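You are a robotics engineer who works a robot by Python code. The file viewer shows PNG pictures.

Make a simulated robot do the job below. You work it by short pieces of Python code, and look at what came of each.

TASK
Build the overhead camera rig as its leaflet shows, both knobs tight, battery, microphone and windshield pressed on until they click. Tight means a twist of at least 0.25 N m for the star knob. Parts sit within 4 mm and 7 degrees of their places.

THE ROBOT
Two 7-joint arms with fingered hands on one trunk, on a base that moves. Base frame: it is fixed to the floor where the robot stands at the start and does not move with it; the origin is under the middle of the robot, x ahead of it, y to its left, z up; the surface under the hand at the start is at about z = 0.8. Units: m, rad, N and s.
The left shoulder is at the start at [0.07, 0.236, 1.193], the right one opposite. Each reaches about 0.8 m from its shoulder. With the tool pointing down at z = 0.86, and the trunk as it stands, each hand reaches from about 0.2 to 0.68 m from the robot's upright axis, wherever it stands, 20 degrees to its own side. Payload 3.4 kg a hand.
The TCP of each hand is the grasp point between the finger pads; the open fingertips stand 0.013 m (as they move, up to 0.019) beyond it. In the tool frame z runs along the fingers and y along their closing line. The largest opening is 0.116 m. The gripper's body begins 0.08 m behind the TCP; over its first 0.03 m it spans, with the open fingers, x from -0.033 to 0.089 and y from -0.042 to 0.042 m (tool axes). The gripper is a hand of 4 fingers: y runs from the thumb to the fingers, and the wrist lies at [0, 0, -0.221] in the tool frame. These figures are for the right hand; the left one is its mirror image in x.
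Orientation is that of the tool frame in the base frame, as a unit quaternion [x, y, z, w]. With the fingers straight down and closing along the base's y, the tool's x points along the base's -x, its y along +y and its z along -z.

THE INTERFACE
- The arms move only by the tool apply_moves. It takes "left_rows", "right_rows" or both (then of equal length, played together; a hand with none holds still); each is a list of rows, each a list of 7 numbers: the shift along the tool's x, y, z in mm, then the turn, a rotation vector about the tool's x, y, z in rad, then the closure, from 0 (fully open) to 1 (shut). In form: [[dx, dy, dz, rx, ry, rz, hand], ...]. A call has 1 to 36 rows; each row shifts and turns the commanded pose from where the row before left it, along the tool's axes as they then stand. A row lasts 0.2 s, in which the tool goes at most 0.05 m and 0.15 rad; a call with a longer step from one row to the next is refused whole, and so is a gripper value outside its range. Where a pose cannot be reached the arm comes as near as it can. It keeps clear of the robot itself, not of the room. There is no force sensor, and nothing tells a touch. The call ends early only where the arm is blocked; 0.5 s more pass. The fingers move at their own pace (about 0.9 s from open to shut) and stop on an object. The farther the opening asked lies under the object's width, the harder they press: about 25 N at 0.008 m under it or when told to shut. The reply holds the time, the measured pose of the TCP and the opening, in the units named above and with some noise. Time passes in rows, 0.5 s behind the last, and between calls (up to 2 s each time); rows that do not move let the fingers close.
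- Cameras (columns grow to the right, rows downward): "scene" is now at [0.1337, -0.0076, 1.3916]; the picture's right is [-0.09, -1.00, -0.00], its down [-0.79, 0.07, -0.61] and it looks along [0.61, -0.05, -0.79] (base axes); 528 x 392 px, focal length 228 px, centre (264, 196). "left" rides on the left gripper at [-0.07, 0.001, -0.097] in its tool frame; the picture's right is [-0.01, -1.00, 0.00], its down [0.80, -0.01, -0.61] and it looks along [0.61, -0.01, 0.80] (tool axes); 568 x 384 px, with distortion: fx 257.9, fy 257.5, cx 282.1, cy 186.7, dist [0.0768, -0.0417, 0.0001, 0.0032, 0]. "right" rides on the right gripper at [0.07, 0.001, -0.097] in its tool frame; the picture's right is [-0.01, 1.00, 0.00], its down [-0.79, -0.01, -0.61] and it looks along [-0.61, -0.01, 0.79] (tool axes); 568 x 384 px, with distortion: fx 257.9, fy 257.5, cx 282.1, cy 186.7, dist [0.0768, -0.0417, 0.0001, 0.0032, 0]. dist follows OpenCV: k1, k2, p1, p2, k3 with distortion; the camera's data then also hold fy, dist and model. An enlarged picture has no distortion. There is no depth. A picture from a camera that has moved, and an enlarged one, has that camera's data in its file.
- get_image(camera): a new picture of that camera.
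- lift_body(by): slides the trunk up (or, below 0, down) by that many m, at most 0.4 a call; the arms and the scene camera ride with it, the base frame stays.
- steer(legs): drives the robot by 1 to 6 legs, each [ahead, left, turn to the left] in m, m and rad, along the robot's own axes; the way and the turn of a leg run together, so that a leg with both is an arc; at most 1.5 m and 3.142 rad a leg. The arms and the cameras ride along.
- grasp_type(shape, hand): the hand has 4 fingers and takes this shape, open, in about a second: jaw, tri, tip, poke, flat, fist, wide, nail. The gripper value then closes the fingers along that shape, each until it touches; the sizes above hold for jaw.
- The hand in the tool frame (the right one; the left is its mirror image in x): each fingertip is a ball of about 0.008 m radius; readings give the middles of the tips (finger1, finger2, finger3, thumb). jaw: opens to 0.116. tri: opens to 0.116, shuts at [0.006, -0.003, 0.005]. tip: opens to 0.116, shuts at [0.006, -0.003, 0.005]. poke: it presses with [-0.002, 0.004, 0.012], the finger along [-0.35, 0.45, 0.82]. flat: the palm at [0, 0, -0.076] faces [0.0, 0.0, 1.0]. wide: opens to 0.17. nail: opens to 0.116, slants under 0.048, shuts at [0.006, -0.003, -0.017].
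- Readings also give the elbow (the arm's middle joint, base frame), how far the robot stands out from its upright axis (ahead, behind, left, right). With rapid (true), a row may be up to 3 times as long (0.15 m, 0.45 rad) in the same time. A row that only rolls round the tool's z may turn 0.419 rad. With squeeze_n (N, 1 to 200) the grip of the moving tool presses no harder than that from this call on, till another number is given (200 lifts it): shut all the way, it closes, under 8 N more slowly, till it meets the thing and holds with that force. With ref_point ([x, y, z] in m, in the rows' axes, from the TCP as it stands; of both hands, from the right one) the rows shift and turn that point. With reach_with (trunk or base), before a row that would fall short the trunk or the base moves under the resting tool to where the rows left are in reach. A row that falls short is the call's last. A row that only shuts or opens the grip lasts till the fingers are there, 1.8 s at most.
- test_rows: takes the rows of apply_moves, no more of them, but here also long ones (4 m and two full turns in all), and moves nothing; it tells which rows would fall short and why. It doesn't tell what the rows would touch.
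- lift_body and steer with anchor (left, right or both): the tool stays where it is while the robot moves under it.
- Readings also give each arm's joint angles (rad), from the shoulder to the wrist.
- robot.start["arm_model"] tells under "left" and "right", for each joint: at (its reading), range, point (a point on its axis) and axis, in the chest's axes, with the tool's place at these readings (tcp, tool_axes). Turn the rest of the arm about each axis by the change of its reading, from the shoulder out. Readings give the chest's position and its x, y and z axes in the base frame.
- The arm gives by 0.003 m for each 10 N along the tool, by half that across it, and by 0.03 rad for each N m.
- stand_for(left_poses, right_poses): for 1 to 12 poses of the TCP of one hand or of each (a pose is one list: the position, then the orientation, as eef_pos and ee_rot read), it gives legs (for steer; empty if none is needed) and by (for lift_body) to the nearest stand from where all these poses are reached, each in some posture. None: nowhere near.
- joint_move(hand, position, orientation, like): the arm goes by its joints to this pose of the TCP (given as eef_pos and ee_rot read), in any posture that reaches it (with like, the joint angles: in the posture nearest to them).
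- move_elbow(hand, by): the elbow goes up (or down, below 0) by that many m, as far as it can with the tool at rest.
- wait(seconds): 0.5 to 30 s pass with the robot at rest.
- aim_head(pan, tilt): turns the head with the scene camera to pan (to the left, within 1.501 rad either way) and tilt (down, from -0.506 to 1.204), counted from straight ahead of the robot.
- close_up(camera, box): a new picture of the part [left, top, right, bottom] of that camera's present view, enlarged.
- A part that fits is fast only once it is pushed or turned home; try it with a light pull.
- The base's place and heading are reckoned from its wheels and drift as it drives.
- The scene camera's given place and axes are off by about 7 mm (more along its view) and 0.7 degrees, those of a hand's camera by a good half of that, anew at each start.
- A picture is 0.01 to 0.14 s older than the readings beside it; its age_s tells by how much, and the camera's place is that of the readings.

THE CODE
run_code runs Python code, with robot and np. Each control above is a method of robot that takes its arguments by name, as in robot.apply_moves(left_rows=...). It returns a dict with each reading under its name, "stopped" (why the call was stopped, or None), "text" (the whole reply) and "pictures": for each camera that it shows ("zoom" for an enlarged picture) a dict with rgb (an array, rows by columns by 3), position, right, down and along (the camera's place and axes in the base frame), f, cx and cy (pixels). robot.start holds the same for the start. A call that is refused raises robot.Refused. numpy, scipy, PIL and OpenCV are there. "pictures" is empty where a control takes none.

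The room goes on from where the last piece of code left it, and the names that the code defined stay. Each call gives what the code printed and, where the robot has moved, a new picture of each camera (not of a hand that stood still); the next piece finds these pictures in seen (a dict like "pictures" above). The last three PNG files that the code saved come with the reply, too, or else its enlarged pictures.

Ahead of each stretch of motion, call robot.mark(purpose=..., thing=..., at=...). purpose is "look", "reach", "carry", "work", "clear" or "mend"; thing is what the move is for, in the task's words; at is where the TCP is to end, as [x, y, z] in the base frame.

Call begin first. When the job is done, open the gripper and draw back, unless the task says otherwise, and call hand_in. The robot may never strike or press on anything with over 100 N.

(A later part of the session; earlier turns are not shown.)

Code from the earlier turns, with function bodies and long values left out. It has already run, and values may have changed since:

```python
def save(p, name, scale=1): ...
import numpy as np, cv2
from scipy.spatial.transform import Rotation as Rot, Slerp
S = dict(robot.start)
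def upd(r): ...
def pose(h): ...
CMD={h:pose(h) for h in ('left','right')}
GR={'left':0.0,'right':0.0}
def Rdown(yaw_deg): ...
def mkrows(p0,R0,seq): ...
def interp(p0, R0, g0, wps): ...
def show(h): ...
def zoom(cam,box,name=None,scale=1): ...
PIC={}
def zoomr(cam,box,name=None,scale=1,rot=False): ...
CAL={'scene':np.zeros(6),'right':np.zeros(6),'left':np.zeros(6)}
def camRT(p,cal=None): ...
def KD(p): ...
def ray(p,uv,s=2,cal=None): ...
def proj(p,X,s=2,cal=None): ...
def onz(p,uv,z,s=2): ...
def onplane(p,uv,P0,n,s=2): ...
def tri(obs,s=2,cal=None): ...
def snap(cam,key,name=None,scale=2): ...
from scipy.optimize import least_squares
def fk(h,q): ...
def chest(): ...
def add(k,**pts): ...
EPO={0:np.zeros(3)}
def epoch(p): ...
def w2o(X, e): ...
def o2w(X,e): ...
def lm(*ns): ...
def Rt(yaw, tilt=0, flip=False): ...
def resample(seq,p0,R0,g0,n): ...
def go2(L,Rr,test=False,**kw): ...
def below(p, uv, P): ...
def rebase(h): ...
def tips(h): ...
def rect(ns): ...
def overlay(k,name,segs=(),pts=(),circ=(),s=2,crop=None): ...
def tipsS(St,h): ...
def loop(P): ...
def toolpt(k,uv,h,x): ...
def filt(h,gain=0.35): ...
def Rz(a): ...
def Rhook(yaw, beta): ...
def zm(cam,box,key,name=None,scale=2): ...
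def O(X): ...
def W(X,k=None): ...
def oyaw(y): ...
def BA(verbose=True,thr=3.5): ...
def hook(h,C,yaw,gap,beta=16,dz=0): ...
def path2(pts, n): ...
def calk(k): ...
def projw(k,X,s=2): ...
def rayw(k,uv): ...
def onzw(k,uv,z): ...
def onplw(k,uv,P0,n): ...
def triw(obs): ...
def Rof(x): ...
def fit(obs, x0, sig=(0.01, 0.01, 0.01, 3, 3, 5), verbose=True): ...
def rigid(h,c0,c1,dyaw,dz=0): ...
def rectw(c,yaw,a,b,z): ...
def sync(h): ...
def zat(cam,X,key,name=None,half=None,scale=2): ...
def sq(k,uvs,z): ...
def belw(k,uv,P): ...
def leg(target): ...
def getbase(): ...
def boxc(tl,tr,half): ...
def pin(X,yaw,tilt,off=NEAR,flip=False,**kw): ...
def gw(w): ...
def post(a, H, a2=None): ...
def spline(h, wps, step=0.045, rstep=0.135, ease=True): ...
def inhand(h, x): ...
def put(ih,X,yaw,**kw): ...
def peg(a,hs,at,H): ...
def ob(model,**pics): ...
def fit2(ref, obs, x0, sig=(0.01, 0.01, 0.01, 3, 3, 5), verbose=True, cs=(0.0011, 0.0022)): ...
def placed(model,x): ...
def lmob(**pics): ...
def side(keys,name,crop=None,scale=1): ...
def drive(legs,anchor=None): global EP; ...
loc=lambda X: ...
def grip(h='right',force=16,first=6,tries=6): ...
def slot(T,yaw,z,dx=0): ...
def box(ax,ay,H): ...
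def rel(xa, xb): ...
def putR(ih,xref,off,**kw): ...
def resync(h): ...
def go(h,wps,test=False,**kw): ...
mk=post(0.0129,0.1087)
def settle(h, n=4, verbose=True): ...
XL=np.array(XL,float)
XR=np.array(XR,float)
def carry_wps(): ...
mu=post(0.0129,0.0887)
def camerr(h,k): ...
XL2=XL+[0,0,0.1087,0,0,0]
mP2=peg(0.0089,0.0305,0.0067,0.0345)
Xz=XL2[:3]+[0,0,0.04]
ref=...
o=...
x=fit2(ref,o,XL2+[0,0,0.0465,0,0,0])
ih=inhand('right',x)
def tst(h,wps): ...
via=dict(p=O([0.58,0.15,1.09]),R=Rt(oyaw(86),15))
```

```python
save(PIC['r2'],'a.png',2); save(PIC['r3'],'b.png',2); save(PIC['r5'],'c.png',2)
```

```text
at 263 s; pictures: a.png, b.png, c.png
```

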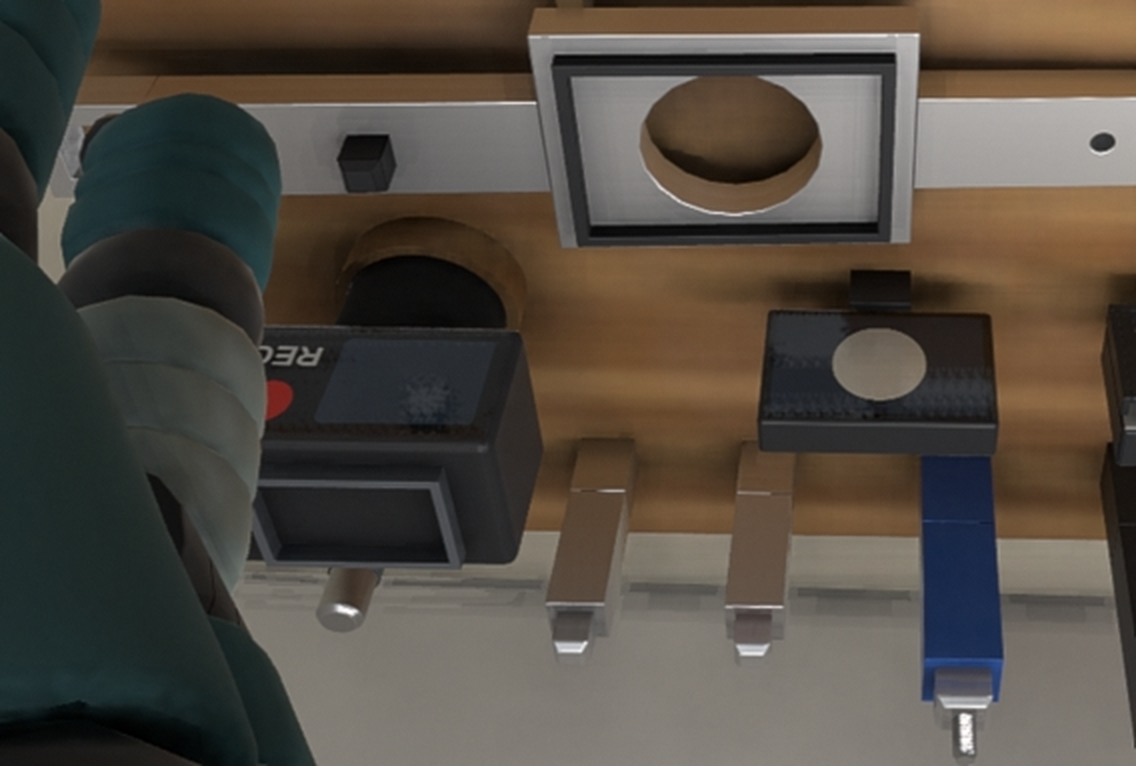

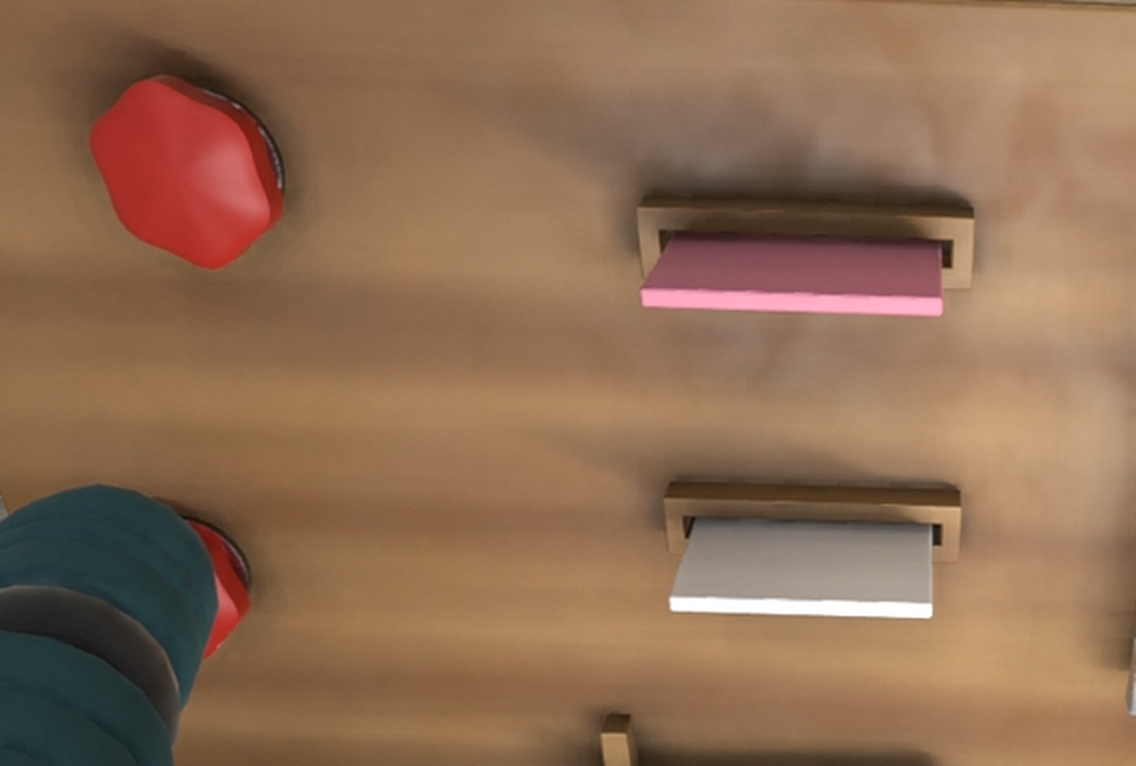

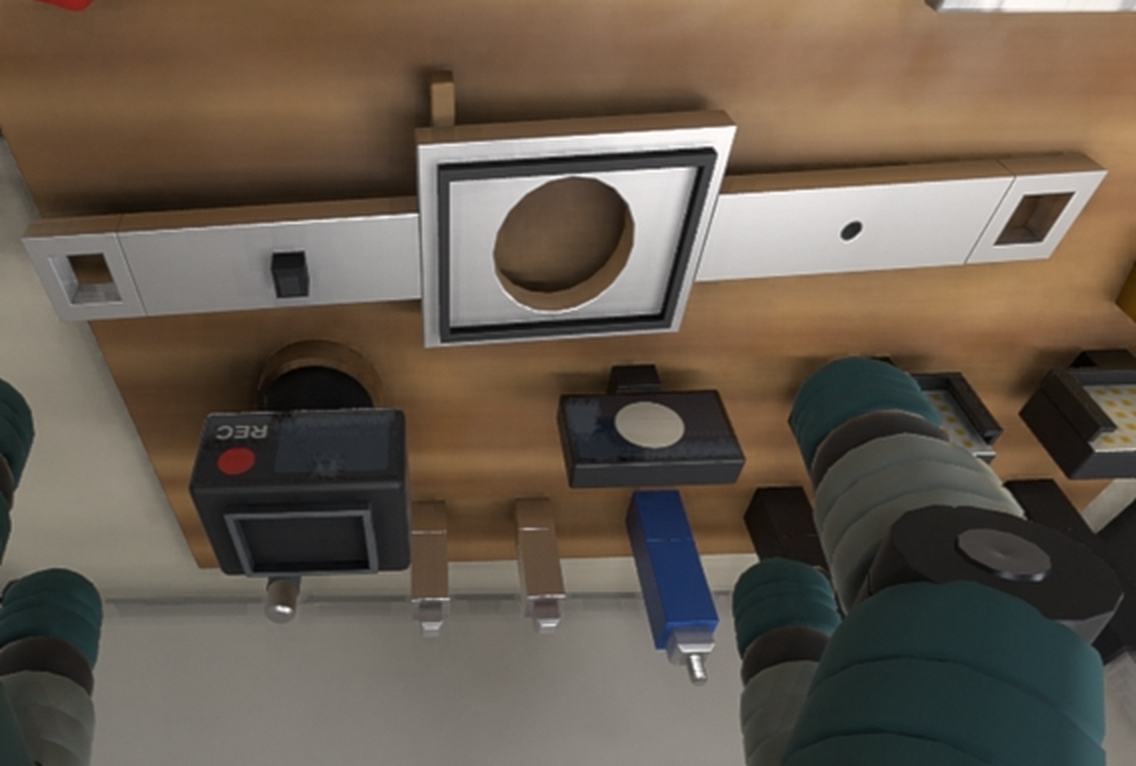

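```python
go('right',[putR(ih,XL2,[0,0,-0.001],n=5)])
p0,R0=CMD['right']
robot.mark(purpose='clear',thing='second blue column',at=list(map(float,p0+[0,-0.035,0.055])))
go('right',[dict(p=p0+[0,0,0.002],g=gw(0.042),gnow=True,n=2)])
Rb=Rt(oyaw(87.1),-2.9)
wps=spline('right',[dict(p=p0+[0,-0.035,0.055],R=R0),dict(p=O([0.555,0.36,1.10]),R=Rt(oyaw(86),28),g=gw(0.05)),dict(p=O([0.585,0.12,1.095]),R=Rt(oyaw(86),14),g=gw(0.07)),dict(p=O([0.60,-0.15,1.0]),R=Rt(oyaw(87),2),g=gw(0.094)),dict(p=O([0.605,-0.284,0.905]),R=Rb)])
robot.mark(purpose='reach',thing='cross-beam',at=list(map(float,O([0.61,-0.288,0.832]))))
go('right',wps)
zat('left',XL2[:3]+[0,0,0.04],'uL_l3','c.png',half=110)
zat('scene',[0.61,-0.288,0.83],'bm_s','a.png',half=85)
zm('right',[0,0,568,384],'bm_r','b.png')
```

```text
right pos [0.5308 0.5804 1.0203] err mm [-0.9  2.6  2. ] rot err deg [ 0.1  -0.24  0.23] w 0.0164 q [1.227, 0.585, -1.129, 1.663, -1.887, 1.14, 1.667]
right pos [0.5305 0.5803 1.0206] err mm [-1.2  2.5  0.3] rot err deg [ 0.1  -0.24  0.23] w 0.0432 q [1.227, 0.586, -1.129, 1.665, -1.885, 1.141, 1.667]
right pos [ 0.6035 -0.2845  0.9051] err mm [ 1.7 -0.   0.1] rot err deg [-0.02 -0.08  0.07] w 0.0931 q [1.194, 1.908, -1.679, 0.995, -1.251, 1.239, -0.298]
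at 272 s; pictures: scene, right, c.png, a.png, b.png
```

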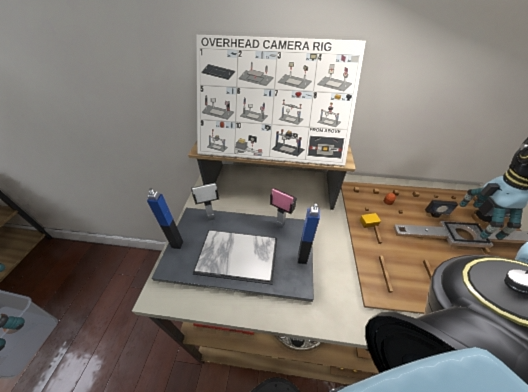

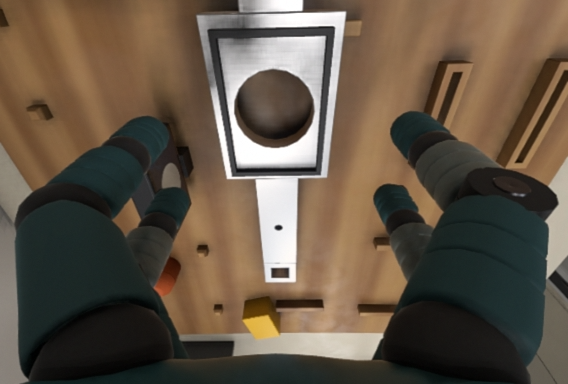

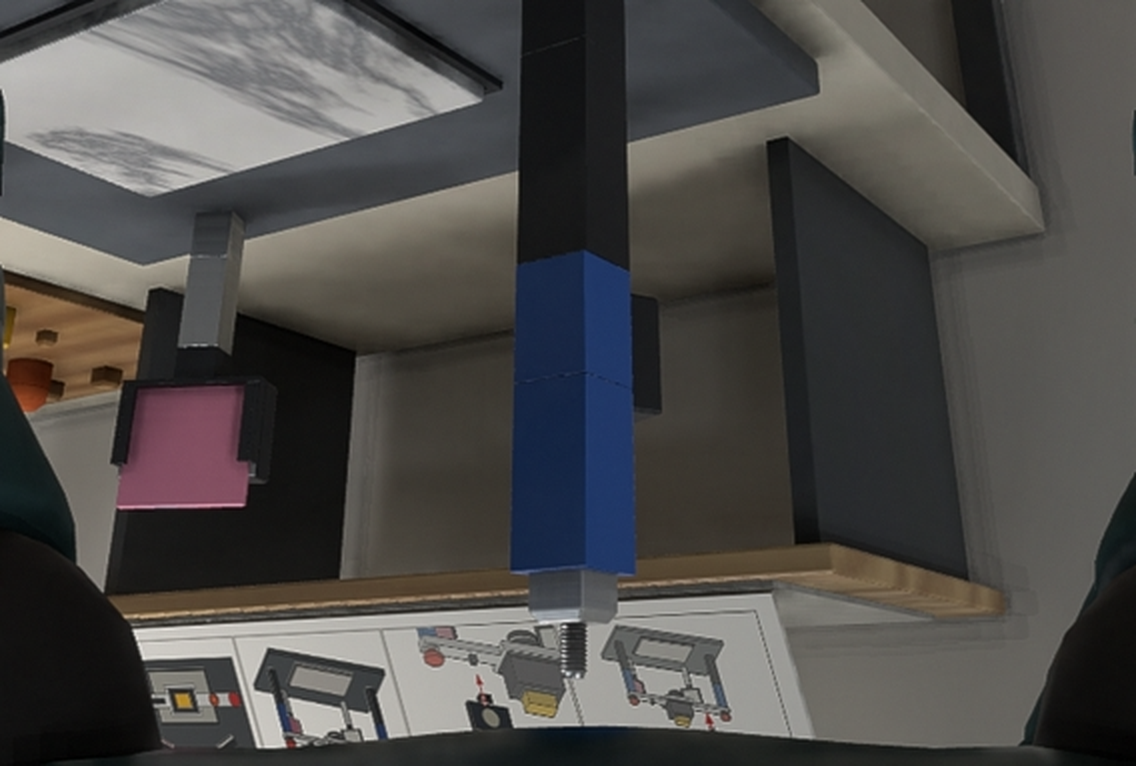

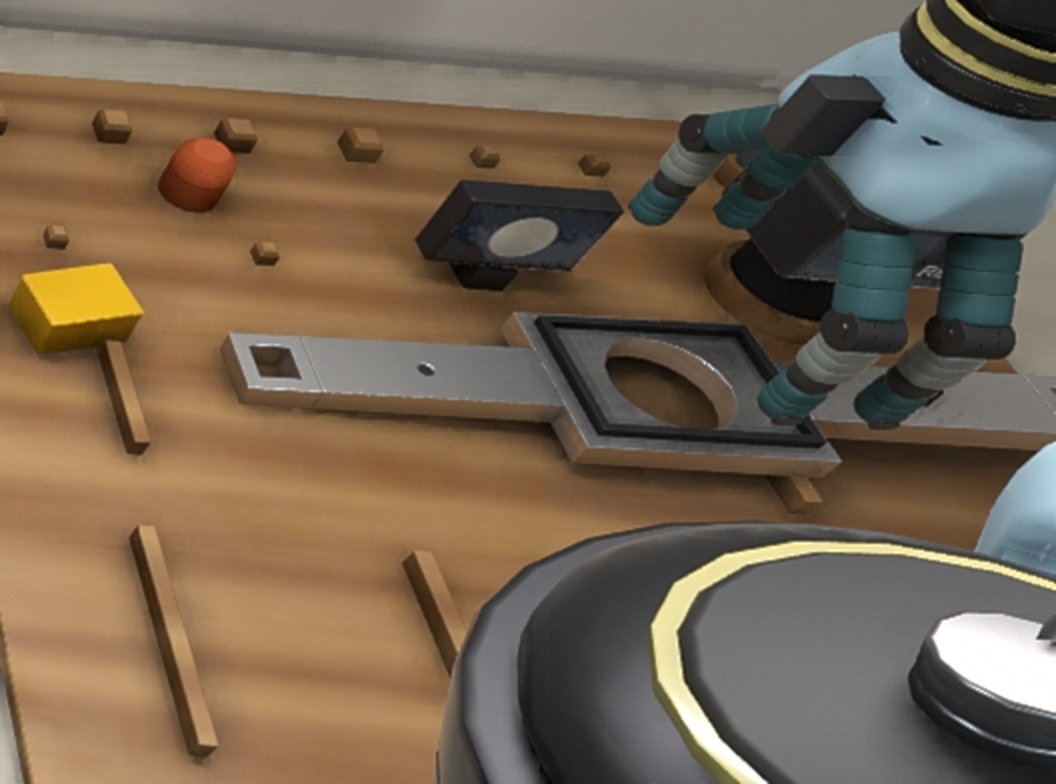

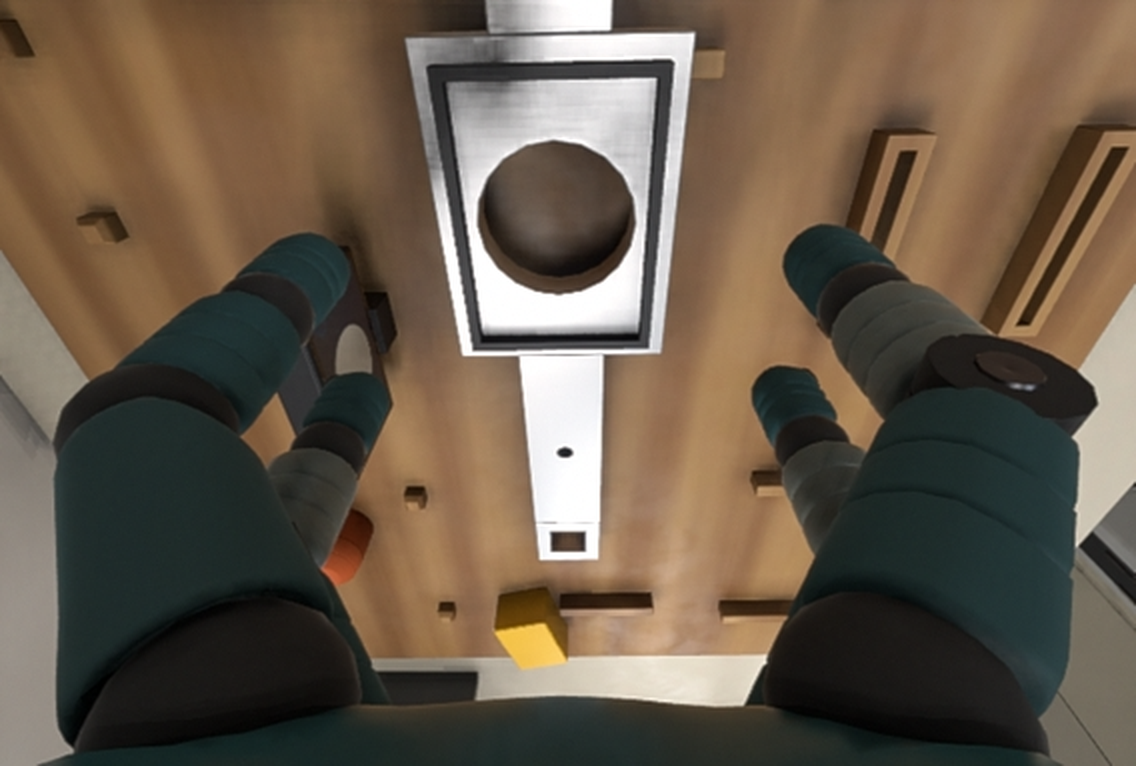

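```python
zm('right',[140,5,420,194],'bm_r1','a.png'); zm('right',[215,195,355,290],'bm_r2','b.png'); zat('scene',[0.62,-0.19,0.83],'bm_s2','c.png',half=55)
```

```text
at 272 s; pictures: a.png, b.png, c.png
```

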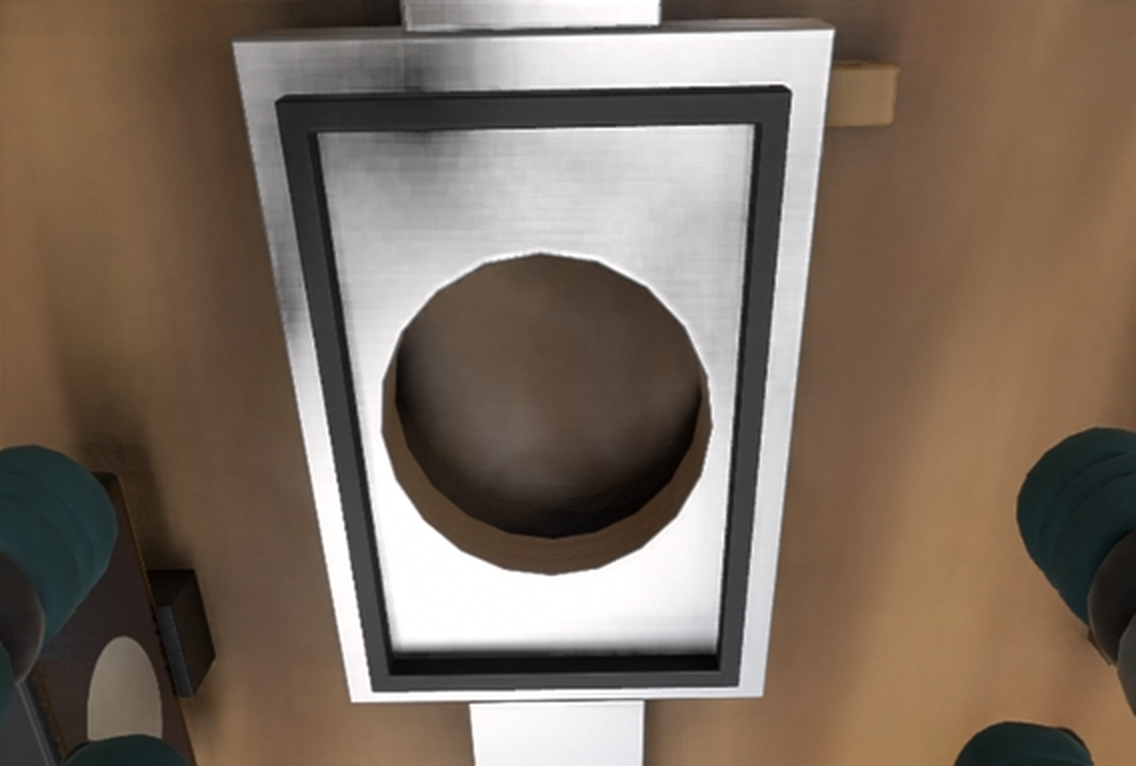

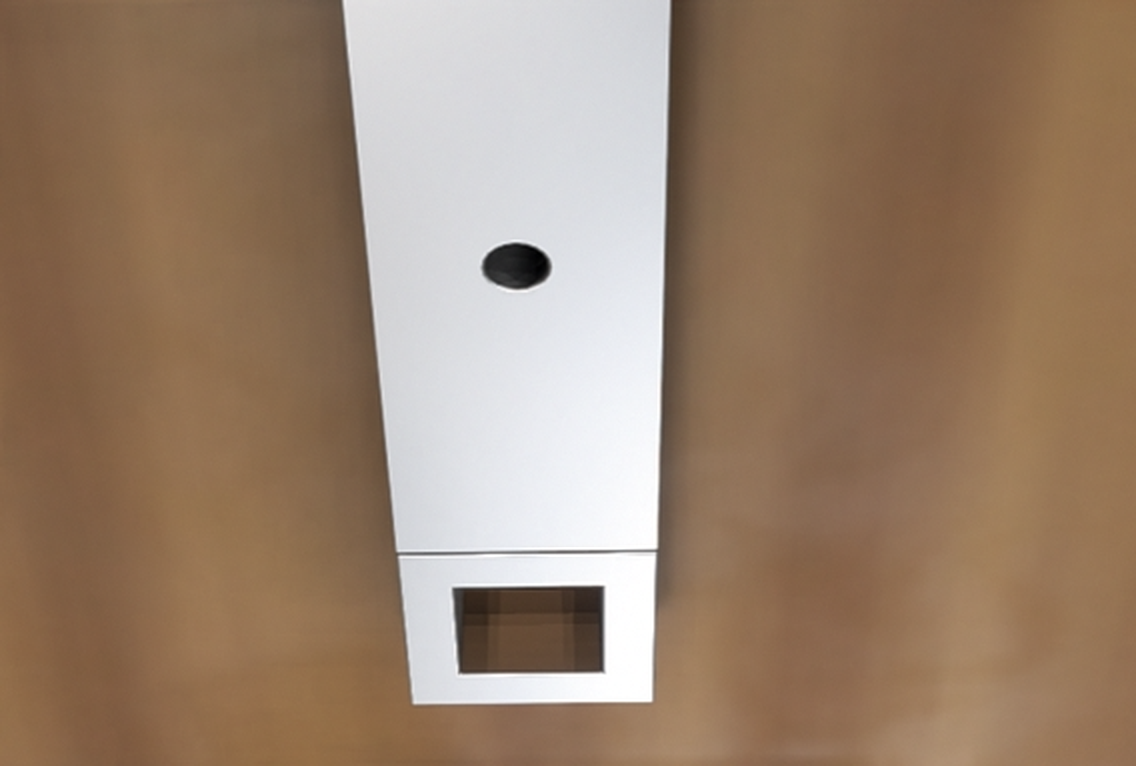

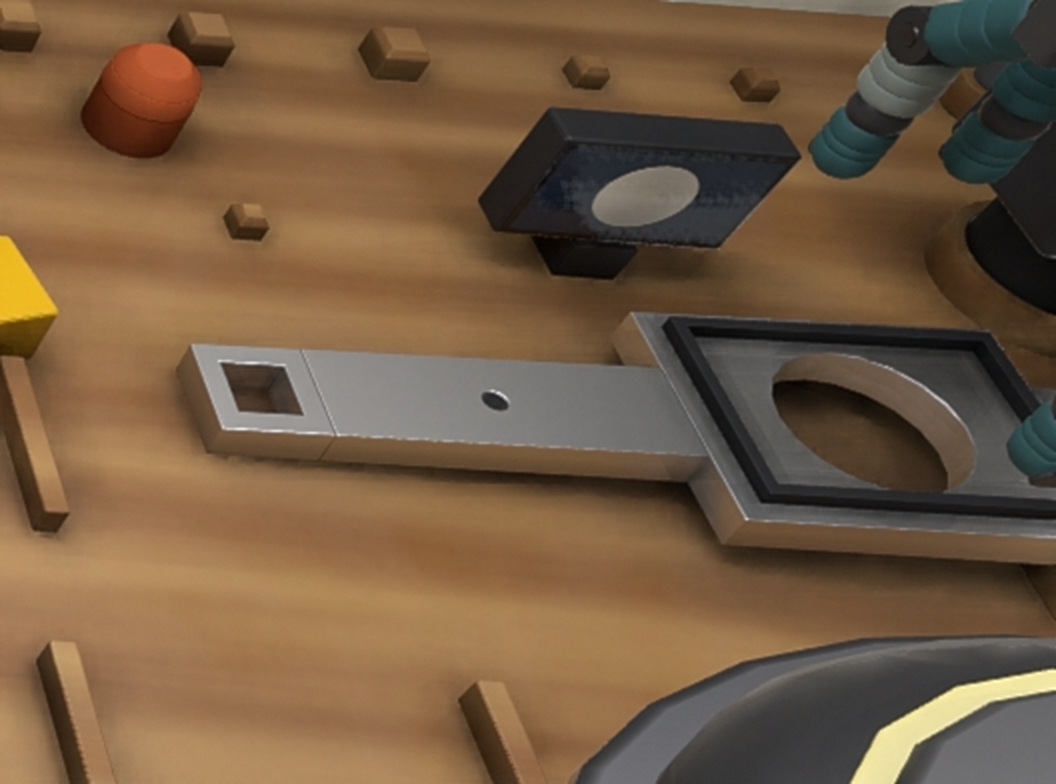

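```python
def fitm(fn,P0,pics,x0,ref=(),sig=(.01,.01,.01,3,3,5),cs=(.0011,.0022),verbose=True):
    # parametric model; P0: name -> (value, sigma)
    names=list(P0); v0=np.array([P0[n][0] for n in names]); vs=np.array([P0[n][1] for n in names]); nP=len(names)
    x0=np.array(x0,float); sig=np.array(sig,float); ref=list(ref)
    gs=sorted({PIC[k].get('grp',k) for k in list(pics)+[o[0] for o in ref]}); gsig=np.array([cs[0]]*3+[cs[1]]*3)
    def res(z,det=False):
        x=x0+z[:6]*sig; m=placed(fn(**dict(zip(names,v0+z[6:6+nP]*vs))),x); out=[]; L=ref+ob(m,**pics)
        for o in L:
            k,uv=o[0],np.array(o[1],float); p=PIC[k]; P=np.array(o[2:],float); gi=6+nP+6*gs.index(p.get('grp',k))
            q=proj(p,w2o(P,EPO[epoch(p)]),2,{p['cam']:CAL[p['cam']]+z[gi:gi+6]*gsig})
            dist=np.linalg.norm(P[0]-p['position']); s=np.hypot(1.3,0.00018*2*p['f']/dist)
            if len(P)==1: r=q[0]-uv
            else: t=(q[1]-q[0])/np.linalg.norm(q[1]-q[0]); d=uv-q[0]; r=np.array([t[0]*d[1]-t[1]*d[0]])
            out.append(r if det else r/s)
        return (L,out) if det else np.concatenate(out+[z])
    sol=least_squares(res,np.zeros(6+nP+6*len(gs))); z=sol.x; sd=np.sqrt(np.diag(np.linalg.inv(sol.jac.T@sol.jac)))
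    x=x0+z[:6]*sig; P=dict(zip(names,v0+z[6:6+nP]*vs))
    if verbose:
        print('pos',x[:3],'tilt x,y, yaw',x[3:].round(2),'sd',(sd[:3]*sig[:3]*1000).round(1),(sd[3:6]*sig[3:]).round(2))
        print({n:(round(P[n]*1000,1),round(sd[6+i]*vs[i]*1000,1)) for i,n in enumerate(names)})
        L,rr=res(z,True); print('  rms',np.concatenate(rr).std().round(1),'big',[(o[0],o[1],r.round(0).tolist()) for o,r in zip(L,rr) if np.abs(r).max()>3.5])
    return x,P
def beam(t,w,L,H,hs,ax,ay,rx,ry,rh,ix,iy,my,py,ph):
    d={}
    for e,se in (('L',1),('R',-1)):
        for f,sf in (('F',-1),('B',1)):
            d['e'+e+f]=(sf*w,se*L,t); d['e'+e+f+'b']=(sf*w,se*L,0)
            d['s'+e+f]=(sf*w,se*(2*H-L),t); d['s'+e+f+'b']=(sf*w,se*(2*H-L),0)
            d['c'+f+e]=(sf*ax,se*ay,t); d['c'+f+e+'b']=(sf*ax,se*ay,0)
            d['r'+f+e]=(sf*rx,se*ry,t+rh); d['i'+f+e]=(sf*ix,se*iy,t+rh)
            for s,ss in (('L',1),('R',-1)): d['h'+e+f+s]=(sf*hs,se*H+ss*hs,t); d['h'+e+f+s+'b']=(sf*hs,se*H+ss*hs,0)
    d['mic']=(0,my,t); d['peg']=(0,-py,t+ph); return d
PB0=dict(t=(.014,.002),w=(.016,.002),L=(.196,.005),H=(.180,.005),hs=(.0097,.002),ax=(.0395,.003),ay=(.0535,.003),rx=(.033,.003),ry=(.047,.003),rh=(.004,.002),ix=(.029,.003),iy=(.043,.003),my=(.108,.005),py=(.11,.01),ph=(.014,.004))
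picsB=dict(bm_r1=dict(cBR=(232,42),cFR=(834,29),cFL=(764,696),cBL=(351,702),rBR=(275,101),rFR=(792,91),rFL=(739,686),rBL=(372,691),iBR=(308,133),iFR=(762,123),iFL=(720,671),iBL=(390,675)),
 bm_r2=dict(eLB=(413,704),eLF=(653,702),hLBR=(453,587),hLFR=(605,585),hLFL=(604,673),hLBL=(459,674),mic=(517,266)),
 bm_s2=dict(eLB=(192,345),eLF=(221,428),eLFb=(207,451),eLBb=(177,370),hLBL=(218,360),hLBR=(285,363),hLFR=(305,416),hLFL=(238,413),mic=(495,400),cBL=(632,312),cFL=(746,520),cFLb=(724,544),rBL=(676,317),rBR=(991,331),rFL=(775,487)),
 r5=dict(eRF=(23,238),eRB=(62,321),eLF=(1106,171),eLB=(1048,258),hRFR=(50,256),hRFL=(103,253),hRBL=(123,302),hRBR=(72,305),hLFL=(1076,192),hLFR=(1025,195),hLBR=(994,246),hLBL=(1042,243),cFR=(417,144),cFL=(736,126),cBL=(679,331),cBR=(425,347),mic=(851,231),peg=(291,282)),
 r2=dict(cFR=(528,37),cFL=(920,35),cBL=(911,243),cBR=(562,247),cFRb=(534,8),cFLb=(918,6),mic=(1102,142),peg=(364,177)),
 t3=dict(eLF=(424,222),eLB=(415,154),eLFb=(429,249),hLFL=(442,207),hLFR=(498,198),hLBR=(492,156),hLBL=(437,164),mic=(662,151),cFL=(846,213),cBL=(791,50),cFLb=(842,239)),
 t2=dict(peg=(937,680)))
xb,PB=fitm(beam,PB0,picsB,[0.61,-0.288,0.82,-2.9,0,-2.9])
mb=beam(**PB)
```

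```text
pos [ 0.6109 -0.2884  0.8201] tilt x,y, yaw [-2.95  0.33 -2.78] sd [0.8 0.7 1. ] [0.1  0.2  0.08]
{'t': (np.float64(13.7), np.float64(0.3)), 'w': (np.float64(16.6), np.float64(0.1)), 'L': (np.float64(196.9), np.float64(0.4)), 'H': (np.float64(180.2), np.float64(0.4)), 'hs': (np.float64(9.9), np.float64(0.1)), 'ax': (np.float64(39.8), np.float64(0.1)), 'ay': (np.float64(53.7), np.float64(0.2)), 'rx': (np.float64(33.7), np.float64(0.2)), 'ry': (np.float64(47.1), np.float64(0.2)), 'rh': (np.float64(6.6), np.float64(0.3)), 'ix': (np.float64(30.1), np.float64(0.2)), 'iy': (np.float64(43.6), np.float64(0.2)), 'my': (np.float64(110.1), np.float64(0.3)), 'py': (np.float64(102.8), np.float64(0.4)), 'ph': (np.float64(11.8), np.float64(0.5))}
  rms 1.0 big [('bm_s2', (775, 487), [-1.0, 4.0])]
at 272 s; pictures: none, as the robot has not moved
```

```python
e=camerr('right','bm_r1'); print(e*1000)
xbb=xb.copy(); xbb[4]=0.0
ihb=(np.array([0,0,0.0045+0.0063]), Rt(90).T)   # beam's bottom centre in the tool frame
G=putR(ihb,xbb,[0,0,0]); G['p']=G['p']-0.5*e; print(G)
robot.mark(purpose='reach',thing='cross-beam',at=list(map(float,G['p'])))
go('right',[dict(p=G['p']+[-0.002,0.0015,0.03],R=G['R'],v=0.025),dict(p=G['p'],R=G['R'],v=0.015)])
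print(tips('right'))
grip(force=24,first=3)
zm('right',[100,0,468,249],'bm_r3','b.png'); zat('scene',[0.61,-0.288,0.85],'bm_s3','a.png',half=55)
```

```text
[2.6163 1.518  0.5827]
{'p': array([ 0.6064, -0.2891,  0.8306]), 'R': array([[-0.0541, -0.9985, -0.0003],
       [-0.9972,  0.0541, -0.0515],
       [ 0.0514, -0.0025, -0.9987]])}
right pos [ 0.6075 -0.2884  0.8318] err mm [1.1 0.7 1.2] rot err deg [ 0.03  0.06 -0.14] w 0.0931 q [1.213, 1.724, -2.026, 0.798, -0.955, 1.044, -0.426]
[[ 0.5519 -0.3042  0.8274]
 [ 0.5534 -0.2667  0.8261]
 [ 0.6637 -0.2725  0.8265]
 [ 0.6614 -0.3097  0.8281]]
right pos [ 0.6077 -0.2882  0.8315] err mm [1.3 0.9 0.9] rot err deg [ 0.03  0.06 -0.14] w 0.0713 q [1.211, 1.723, -2.025, 0.798, -0.955, 1.045, -0.424]
grip after 1 [[0.0182, 0.0453, 0.0043], [-0.0192, 0.0443, 0.0044], [-0.0184, -0.0436, 0.0042], [0.0191, -0.0437, 0.0038]]
at 275 s; pictures: scene, right, b.png, a.png
```

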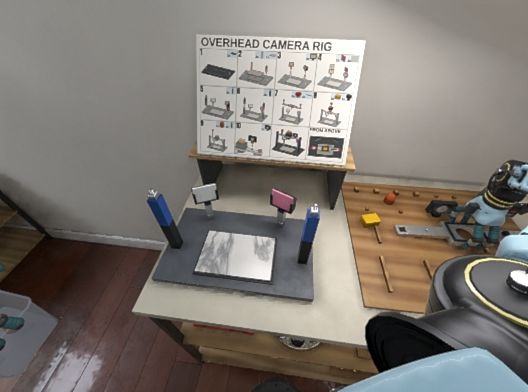

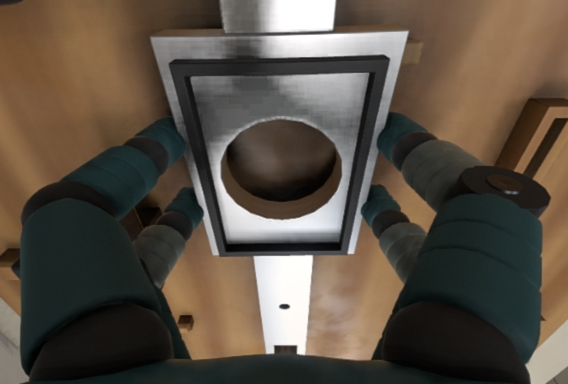

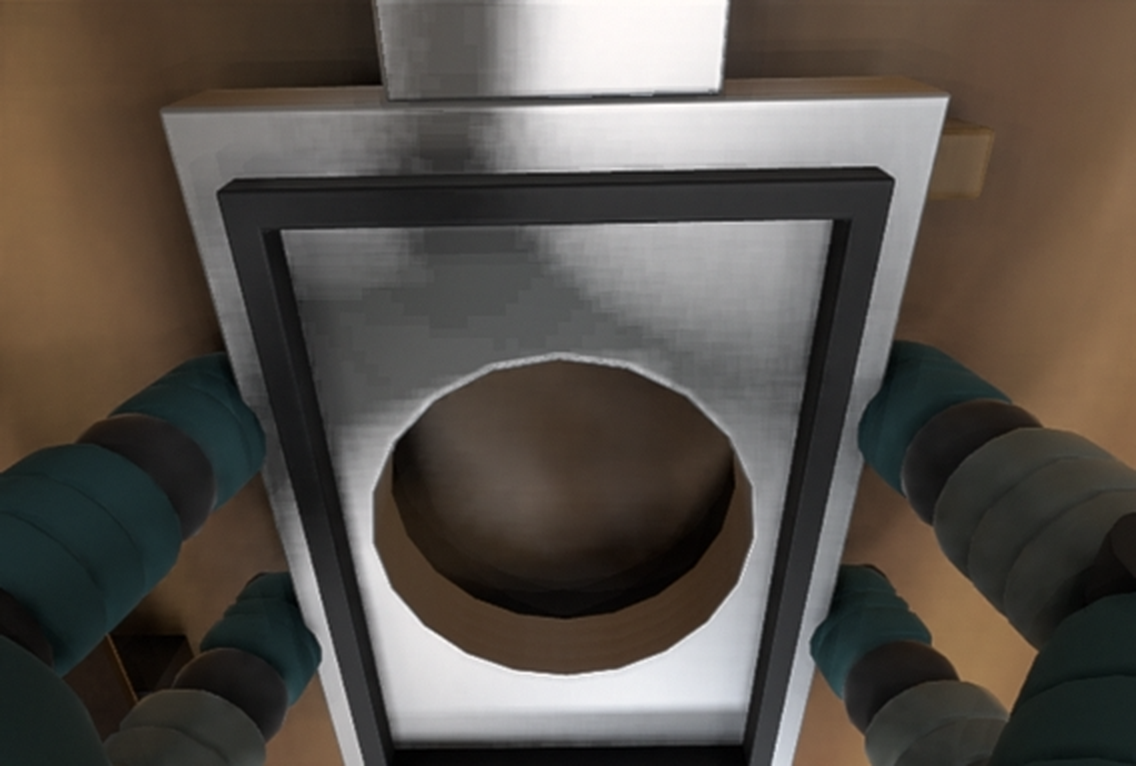

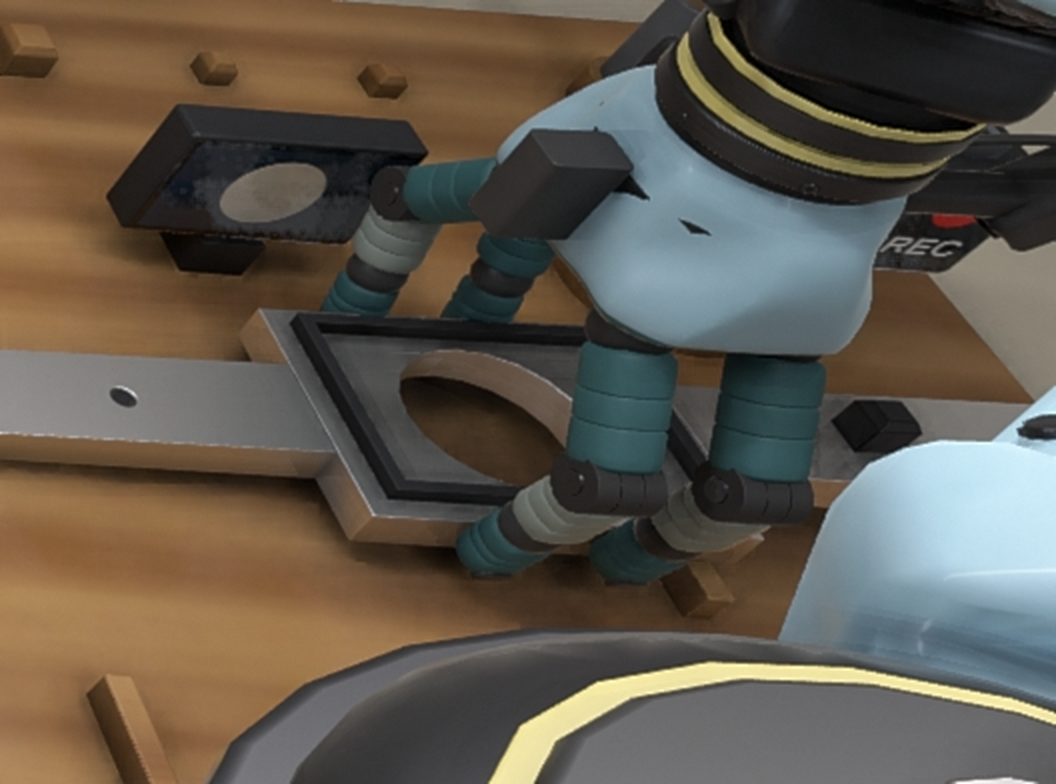

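```python
Xbeam=np.r_[(XL[:3]+XR[:3])/2+[0,0,0.1974],0,0,np.degrees(np.arctan2(-(XL[0]-XR[0]),XL[1]-XR[1]))]; print(Xbeam)
p0,R0=CMD['right']
robot.mark(purpose='carry',thing='cross-beam',at=list(map(float,O(Xbeam[:3]+[0,0,0.011]))))
go('right',[dict(p=p0+[0,0,0.008],n=1),dict(p=p0+[-0.002,0,0.035],n=2)])
print(S['right_fingertips'])
zm('right',[100,0,468,249],'bm_r4','b.png'); zm('right',[200,240,370,355],'bm_r5','c.png'); zat('scene',[0.61,-0.24,0.86],'bm_s4','a.png',half=80)
pl,Rl=CMD['left']; print(pl,Rl,pl+Rl@[-0.07,0,-0.097],Rl@[0.61,-0.01,0.8])
```

```text
[ 0.5133  0.3839  1.0148  0.      0.     -4.1475]
right pos [ 0.6061 -0.2892  0.8658] err mm [ 1.7 -0.1  0.2] rot err deg [ 0.03  0.06 -0.14] w 0.0713 q [1.185, 1.826, -1.829, 0.904, -1.122, 1.131, -0.356]
[[0.0182, 0.0453, 0.0043], [-0.0195, 0.0468, 0.0045], [-0.0184, -0.0436, 0.0042], [0.0191, -0.0437, 0.0038]]
[0.293  0.745  0.9985] [[ 0.7017 -0.6279  0.3368]
 [-0.5669 -0.7783 -0.2699]
 [ 0.4316 -0.0015 -0.9021]] [0.2112 0.8109 1.0557] [ 0.7037 -0.5539 -0.4584]
at 277 s; pictures: scene, right, b.png, c.png, a.png
```

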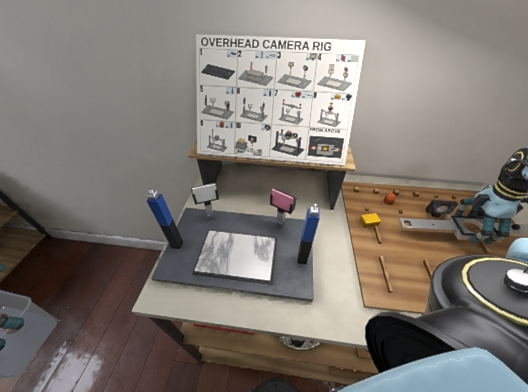

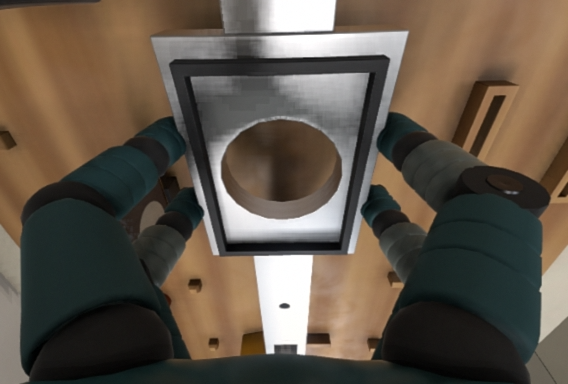

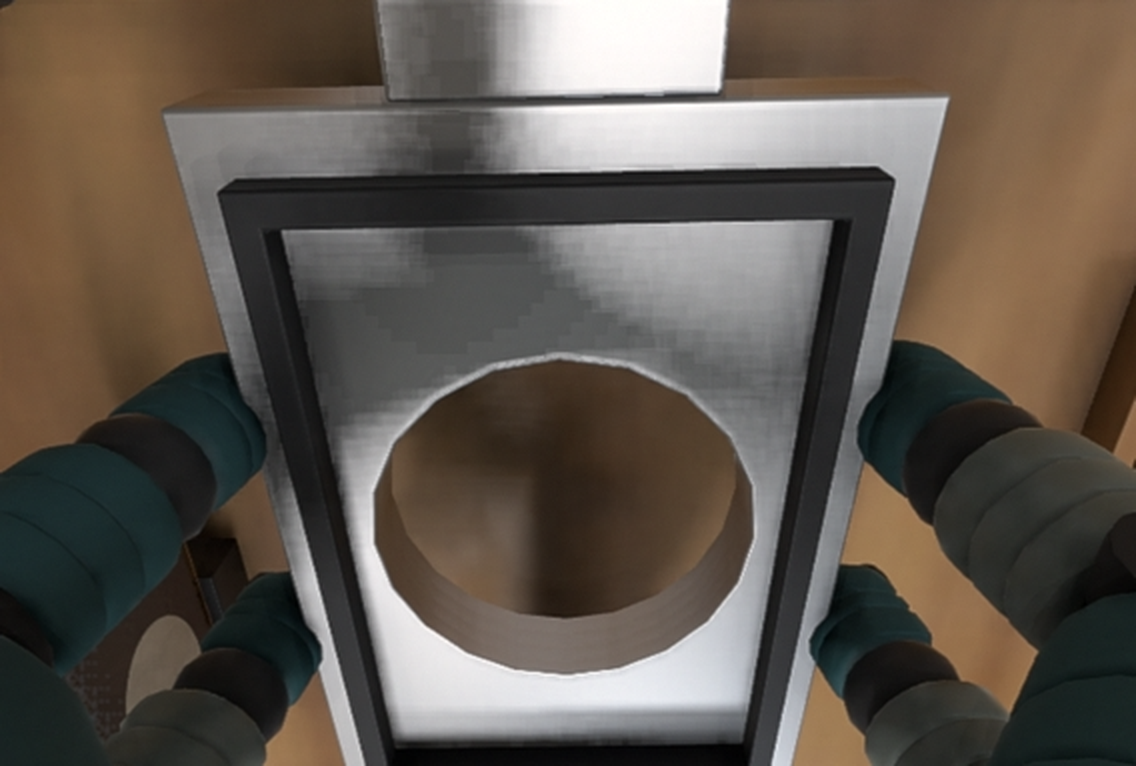

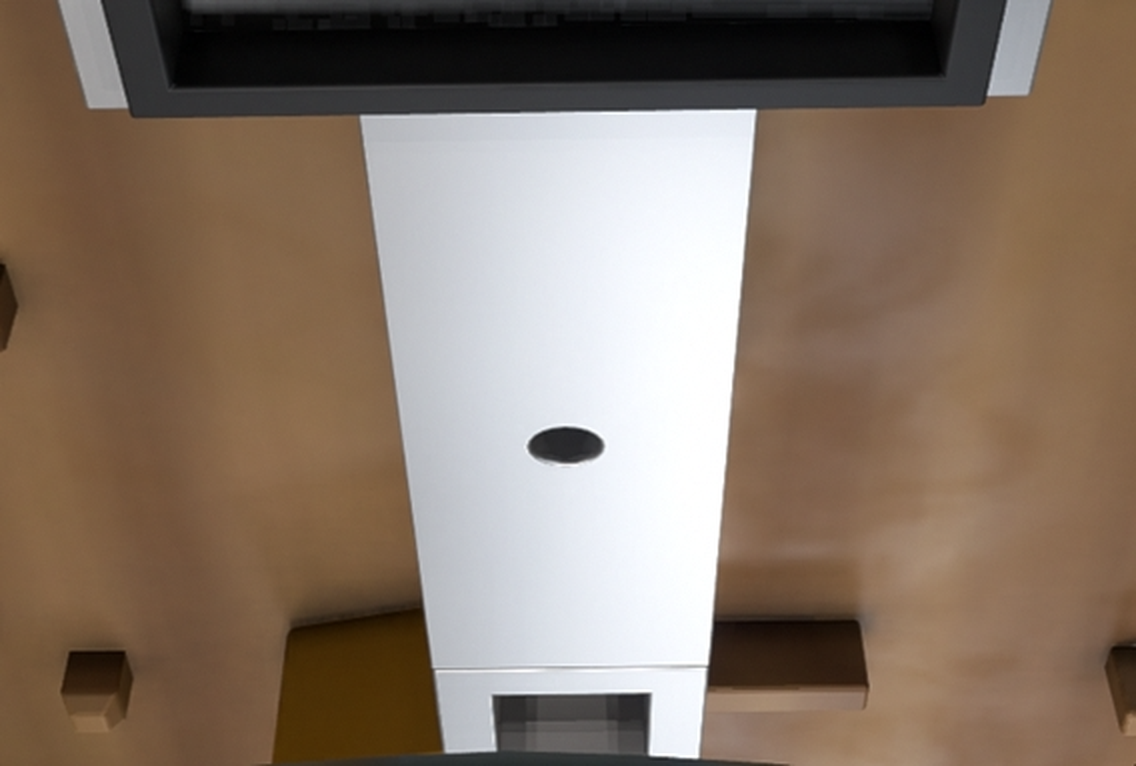

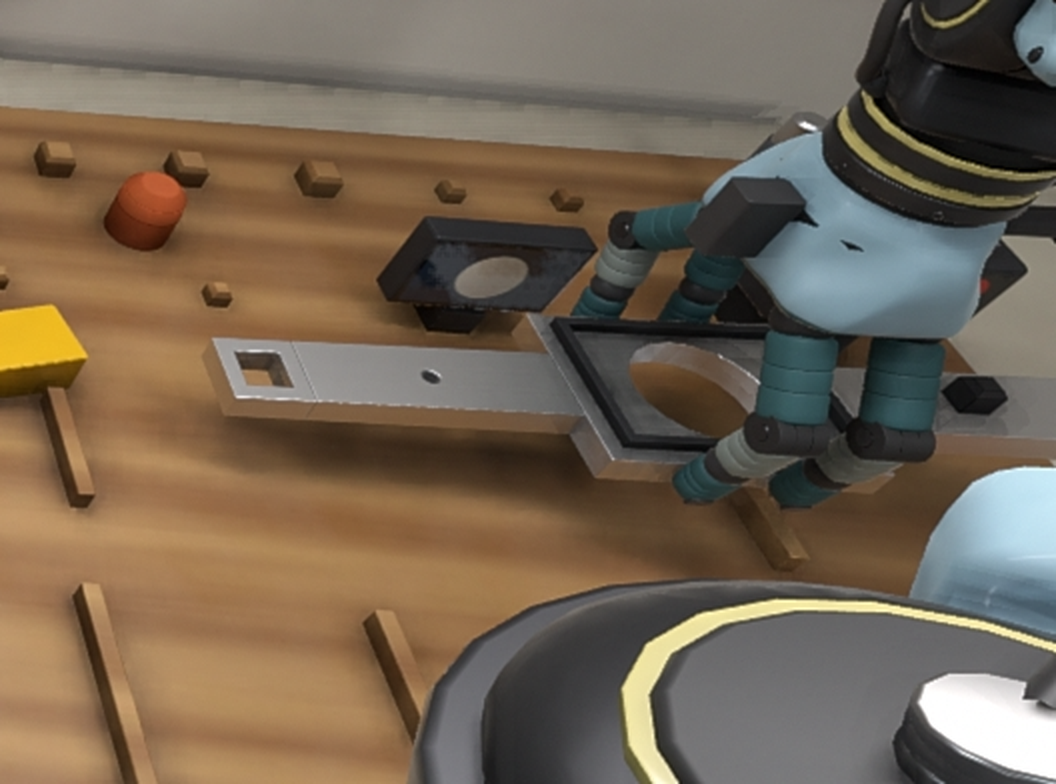

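```python
x=fit(ob(mb,bm_r4=dict(cBR=(163,113),cFR=(949,97),rBR=(218,194),rFR=(894,180),iBR=(264,230),iFR=(853,219)),bm_r5=dict(cBL=(87,108),cFL=(1031,95),rBL=(131,118),rFL=(985,105),iBL=(173,88),iFL=(945,75),mic=(566,446),sLB=(433,669),sLF=(709,666),hLBR=(492,695),hLFR=(652,692))),xb+[0,0,0.035,0,0,0],sig=(.005,.005,.005,1,1,1))
ih=inhand('right',x); ih=(ih[0]-CMD['right'][1].T@camerr('right','bm_r4'),ih[1]); print(ih)
def bw(X): return put(ih,X,Xbeam[5])
T=putR(ih,Xbeam,[0,0,0.039])
w=spline('right',[bw([0.606,-0.283,0.915]),bw([0.588,-0.18,1.02]),bw([0.562,-0.02,1.07]),bw([0.535,0.2,1.075]),bw([0.516,0.36,1.062]),T],step=0.04)
pl,Rl=CMD['left']; cl=pl+Rl@[-0.07,0,-0.097]; Rn=Rz(-11)@Rl; pn=cl+[0,0,0.075]-Rn@[-0.07,0,-0.097]
L=[dict(p=pn,R=Rn,g=0.0,n=len(w))]
r=go2(L,w,test=True)
assert r['text'].startswith('every row')
go2(L,w)
zat('scene',Xbeam[:3]+[0.013,0.18,0.02],'bp_sL','a.png',half=44); zat('scene',Xbeam[:3]+[-0.013,-0.18,0.02],'bp_sR','b.png',half=44); zat('left',Xbeam[:3]+[0.013,0.18,0.02],'bp_lL','c.png',half=60)
```

```text
pos [ 0.6086 -0.2882  0.8549] tilt x,y, yaw [-3.14  0.04 -2.8 ] sd [0.1 0.1 0.2] [0.07 0.22 0.05]
  res [('bm_r4', [-0.0, -3.0]), ('bm_r4', [-0.0, -3.0]), ('bm_r4', [1.0, 1.0]), ('bm_r4', [0.0, 2.0]), ('bm_r4', [-1.0, 1.0]), ('bm_r4', [-1.0, 1.0]), ('bm_r5', [1.0, -2.0]), ('bm_r5', [-1.0, -4.0]), ('bm_r5', [2.0, 1.0]), ('bm_r5', [-1.0, 1.0]), ('bm_r5', [-1.0, 2.0]), ('bm_r5', [-0.0, 4.0]), ('bm_r5', [0.0, -2.0]), ('bm_r5', [3.0, 2.0]), ('bm_r5', [-3.0, 1.0]), ('bm_r5', [0.0, -1.0]), ('bm_r5', [-1.0, -0.0])]
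(array([0.0006, 0.0011, 0.0124]), array([[ 0.0003, -1.    , -0.0034],
       [-1.    , -0.0003, -0.0004],
       [ 0.0004,  0.0034, -1.    ]]))
22 every row is in reach
left fingertips at the last pose, as now bent (base frame): [[0.218, 0.699, 1.062], [0.239, 0.672, 1.078], [0.343, 0.759, 1.078], [0.321, 0.786, 1.062]]
right fingertips at the last pose, as now bent (base frame): [[0.468, 0.369, 1.061], [0.47, 0.407, 1.061], [0.56, 0.401, 1.061], [0.557, 0.363, 1.062]]
left pos [0.2787 0.73   1.074 ] err mm [-0.2 -0.6  0.5] rot err deg [0.2  0.29 0.07] w 0.17 q [1.419, 1.203, -1.136, 1.819, -1.218, 1.573, 0.747]
right pos [0.5143 0.3847 1.0662] err mm [-0.8  0.3  0. ] rot err deg [-0.04 -0.13 -0.  ] w 0.071 q [1.6, 0.796, -1.309, 1.833, -1.48, 1.834, 1.738]
at 282 s; pictures: scene, right, left, a.png, b.png, c.png
```

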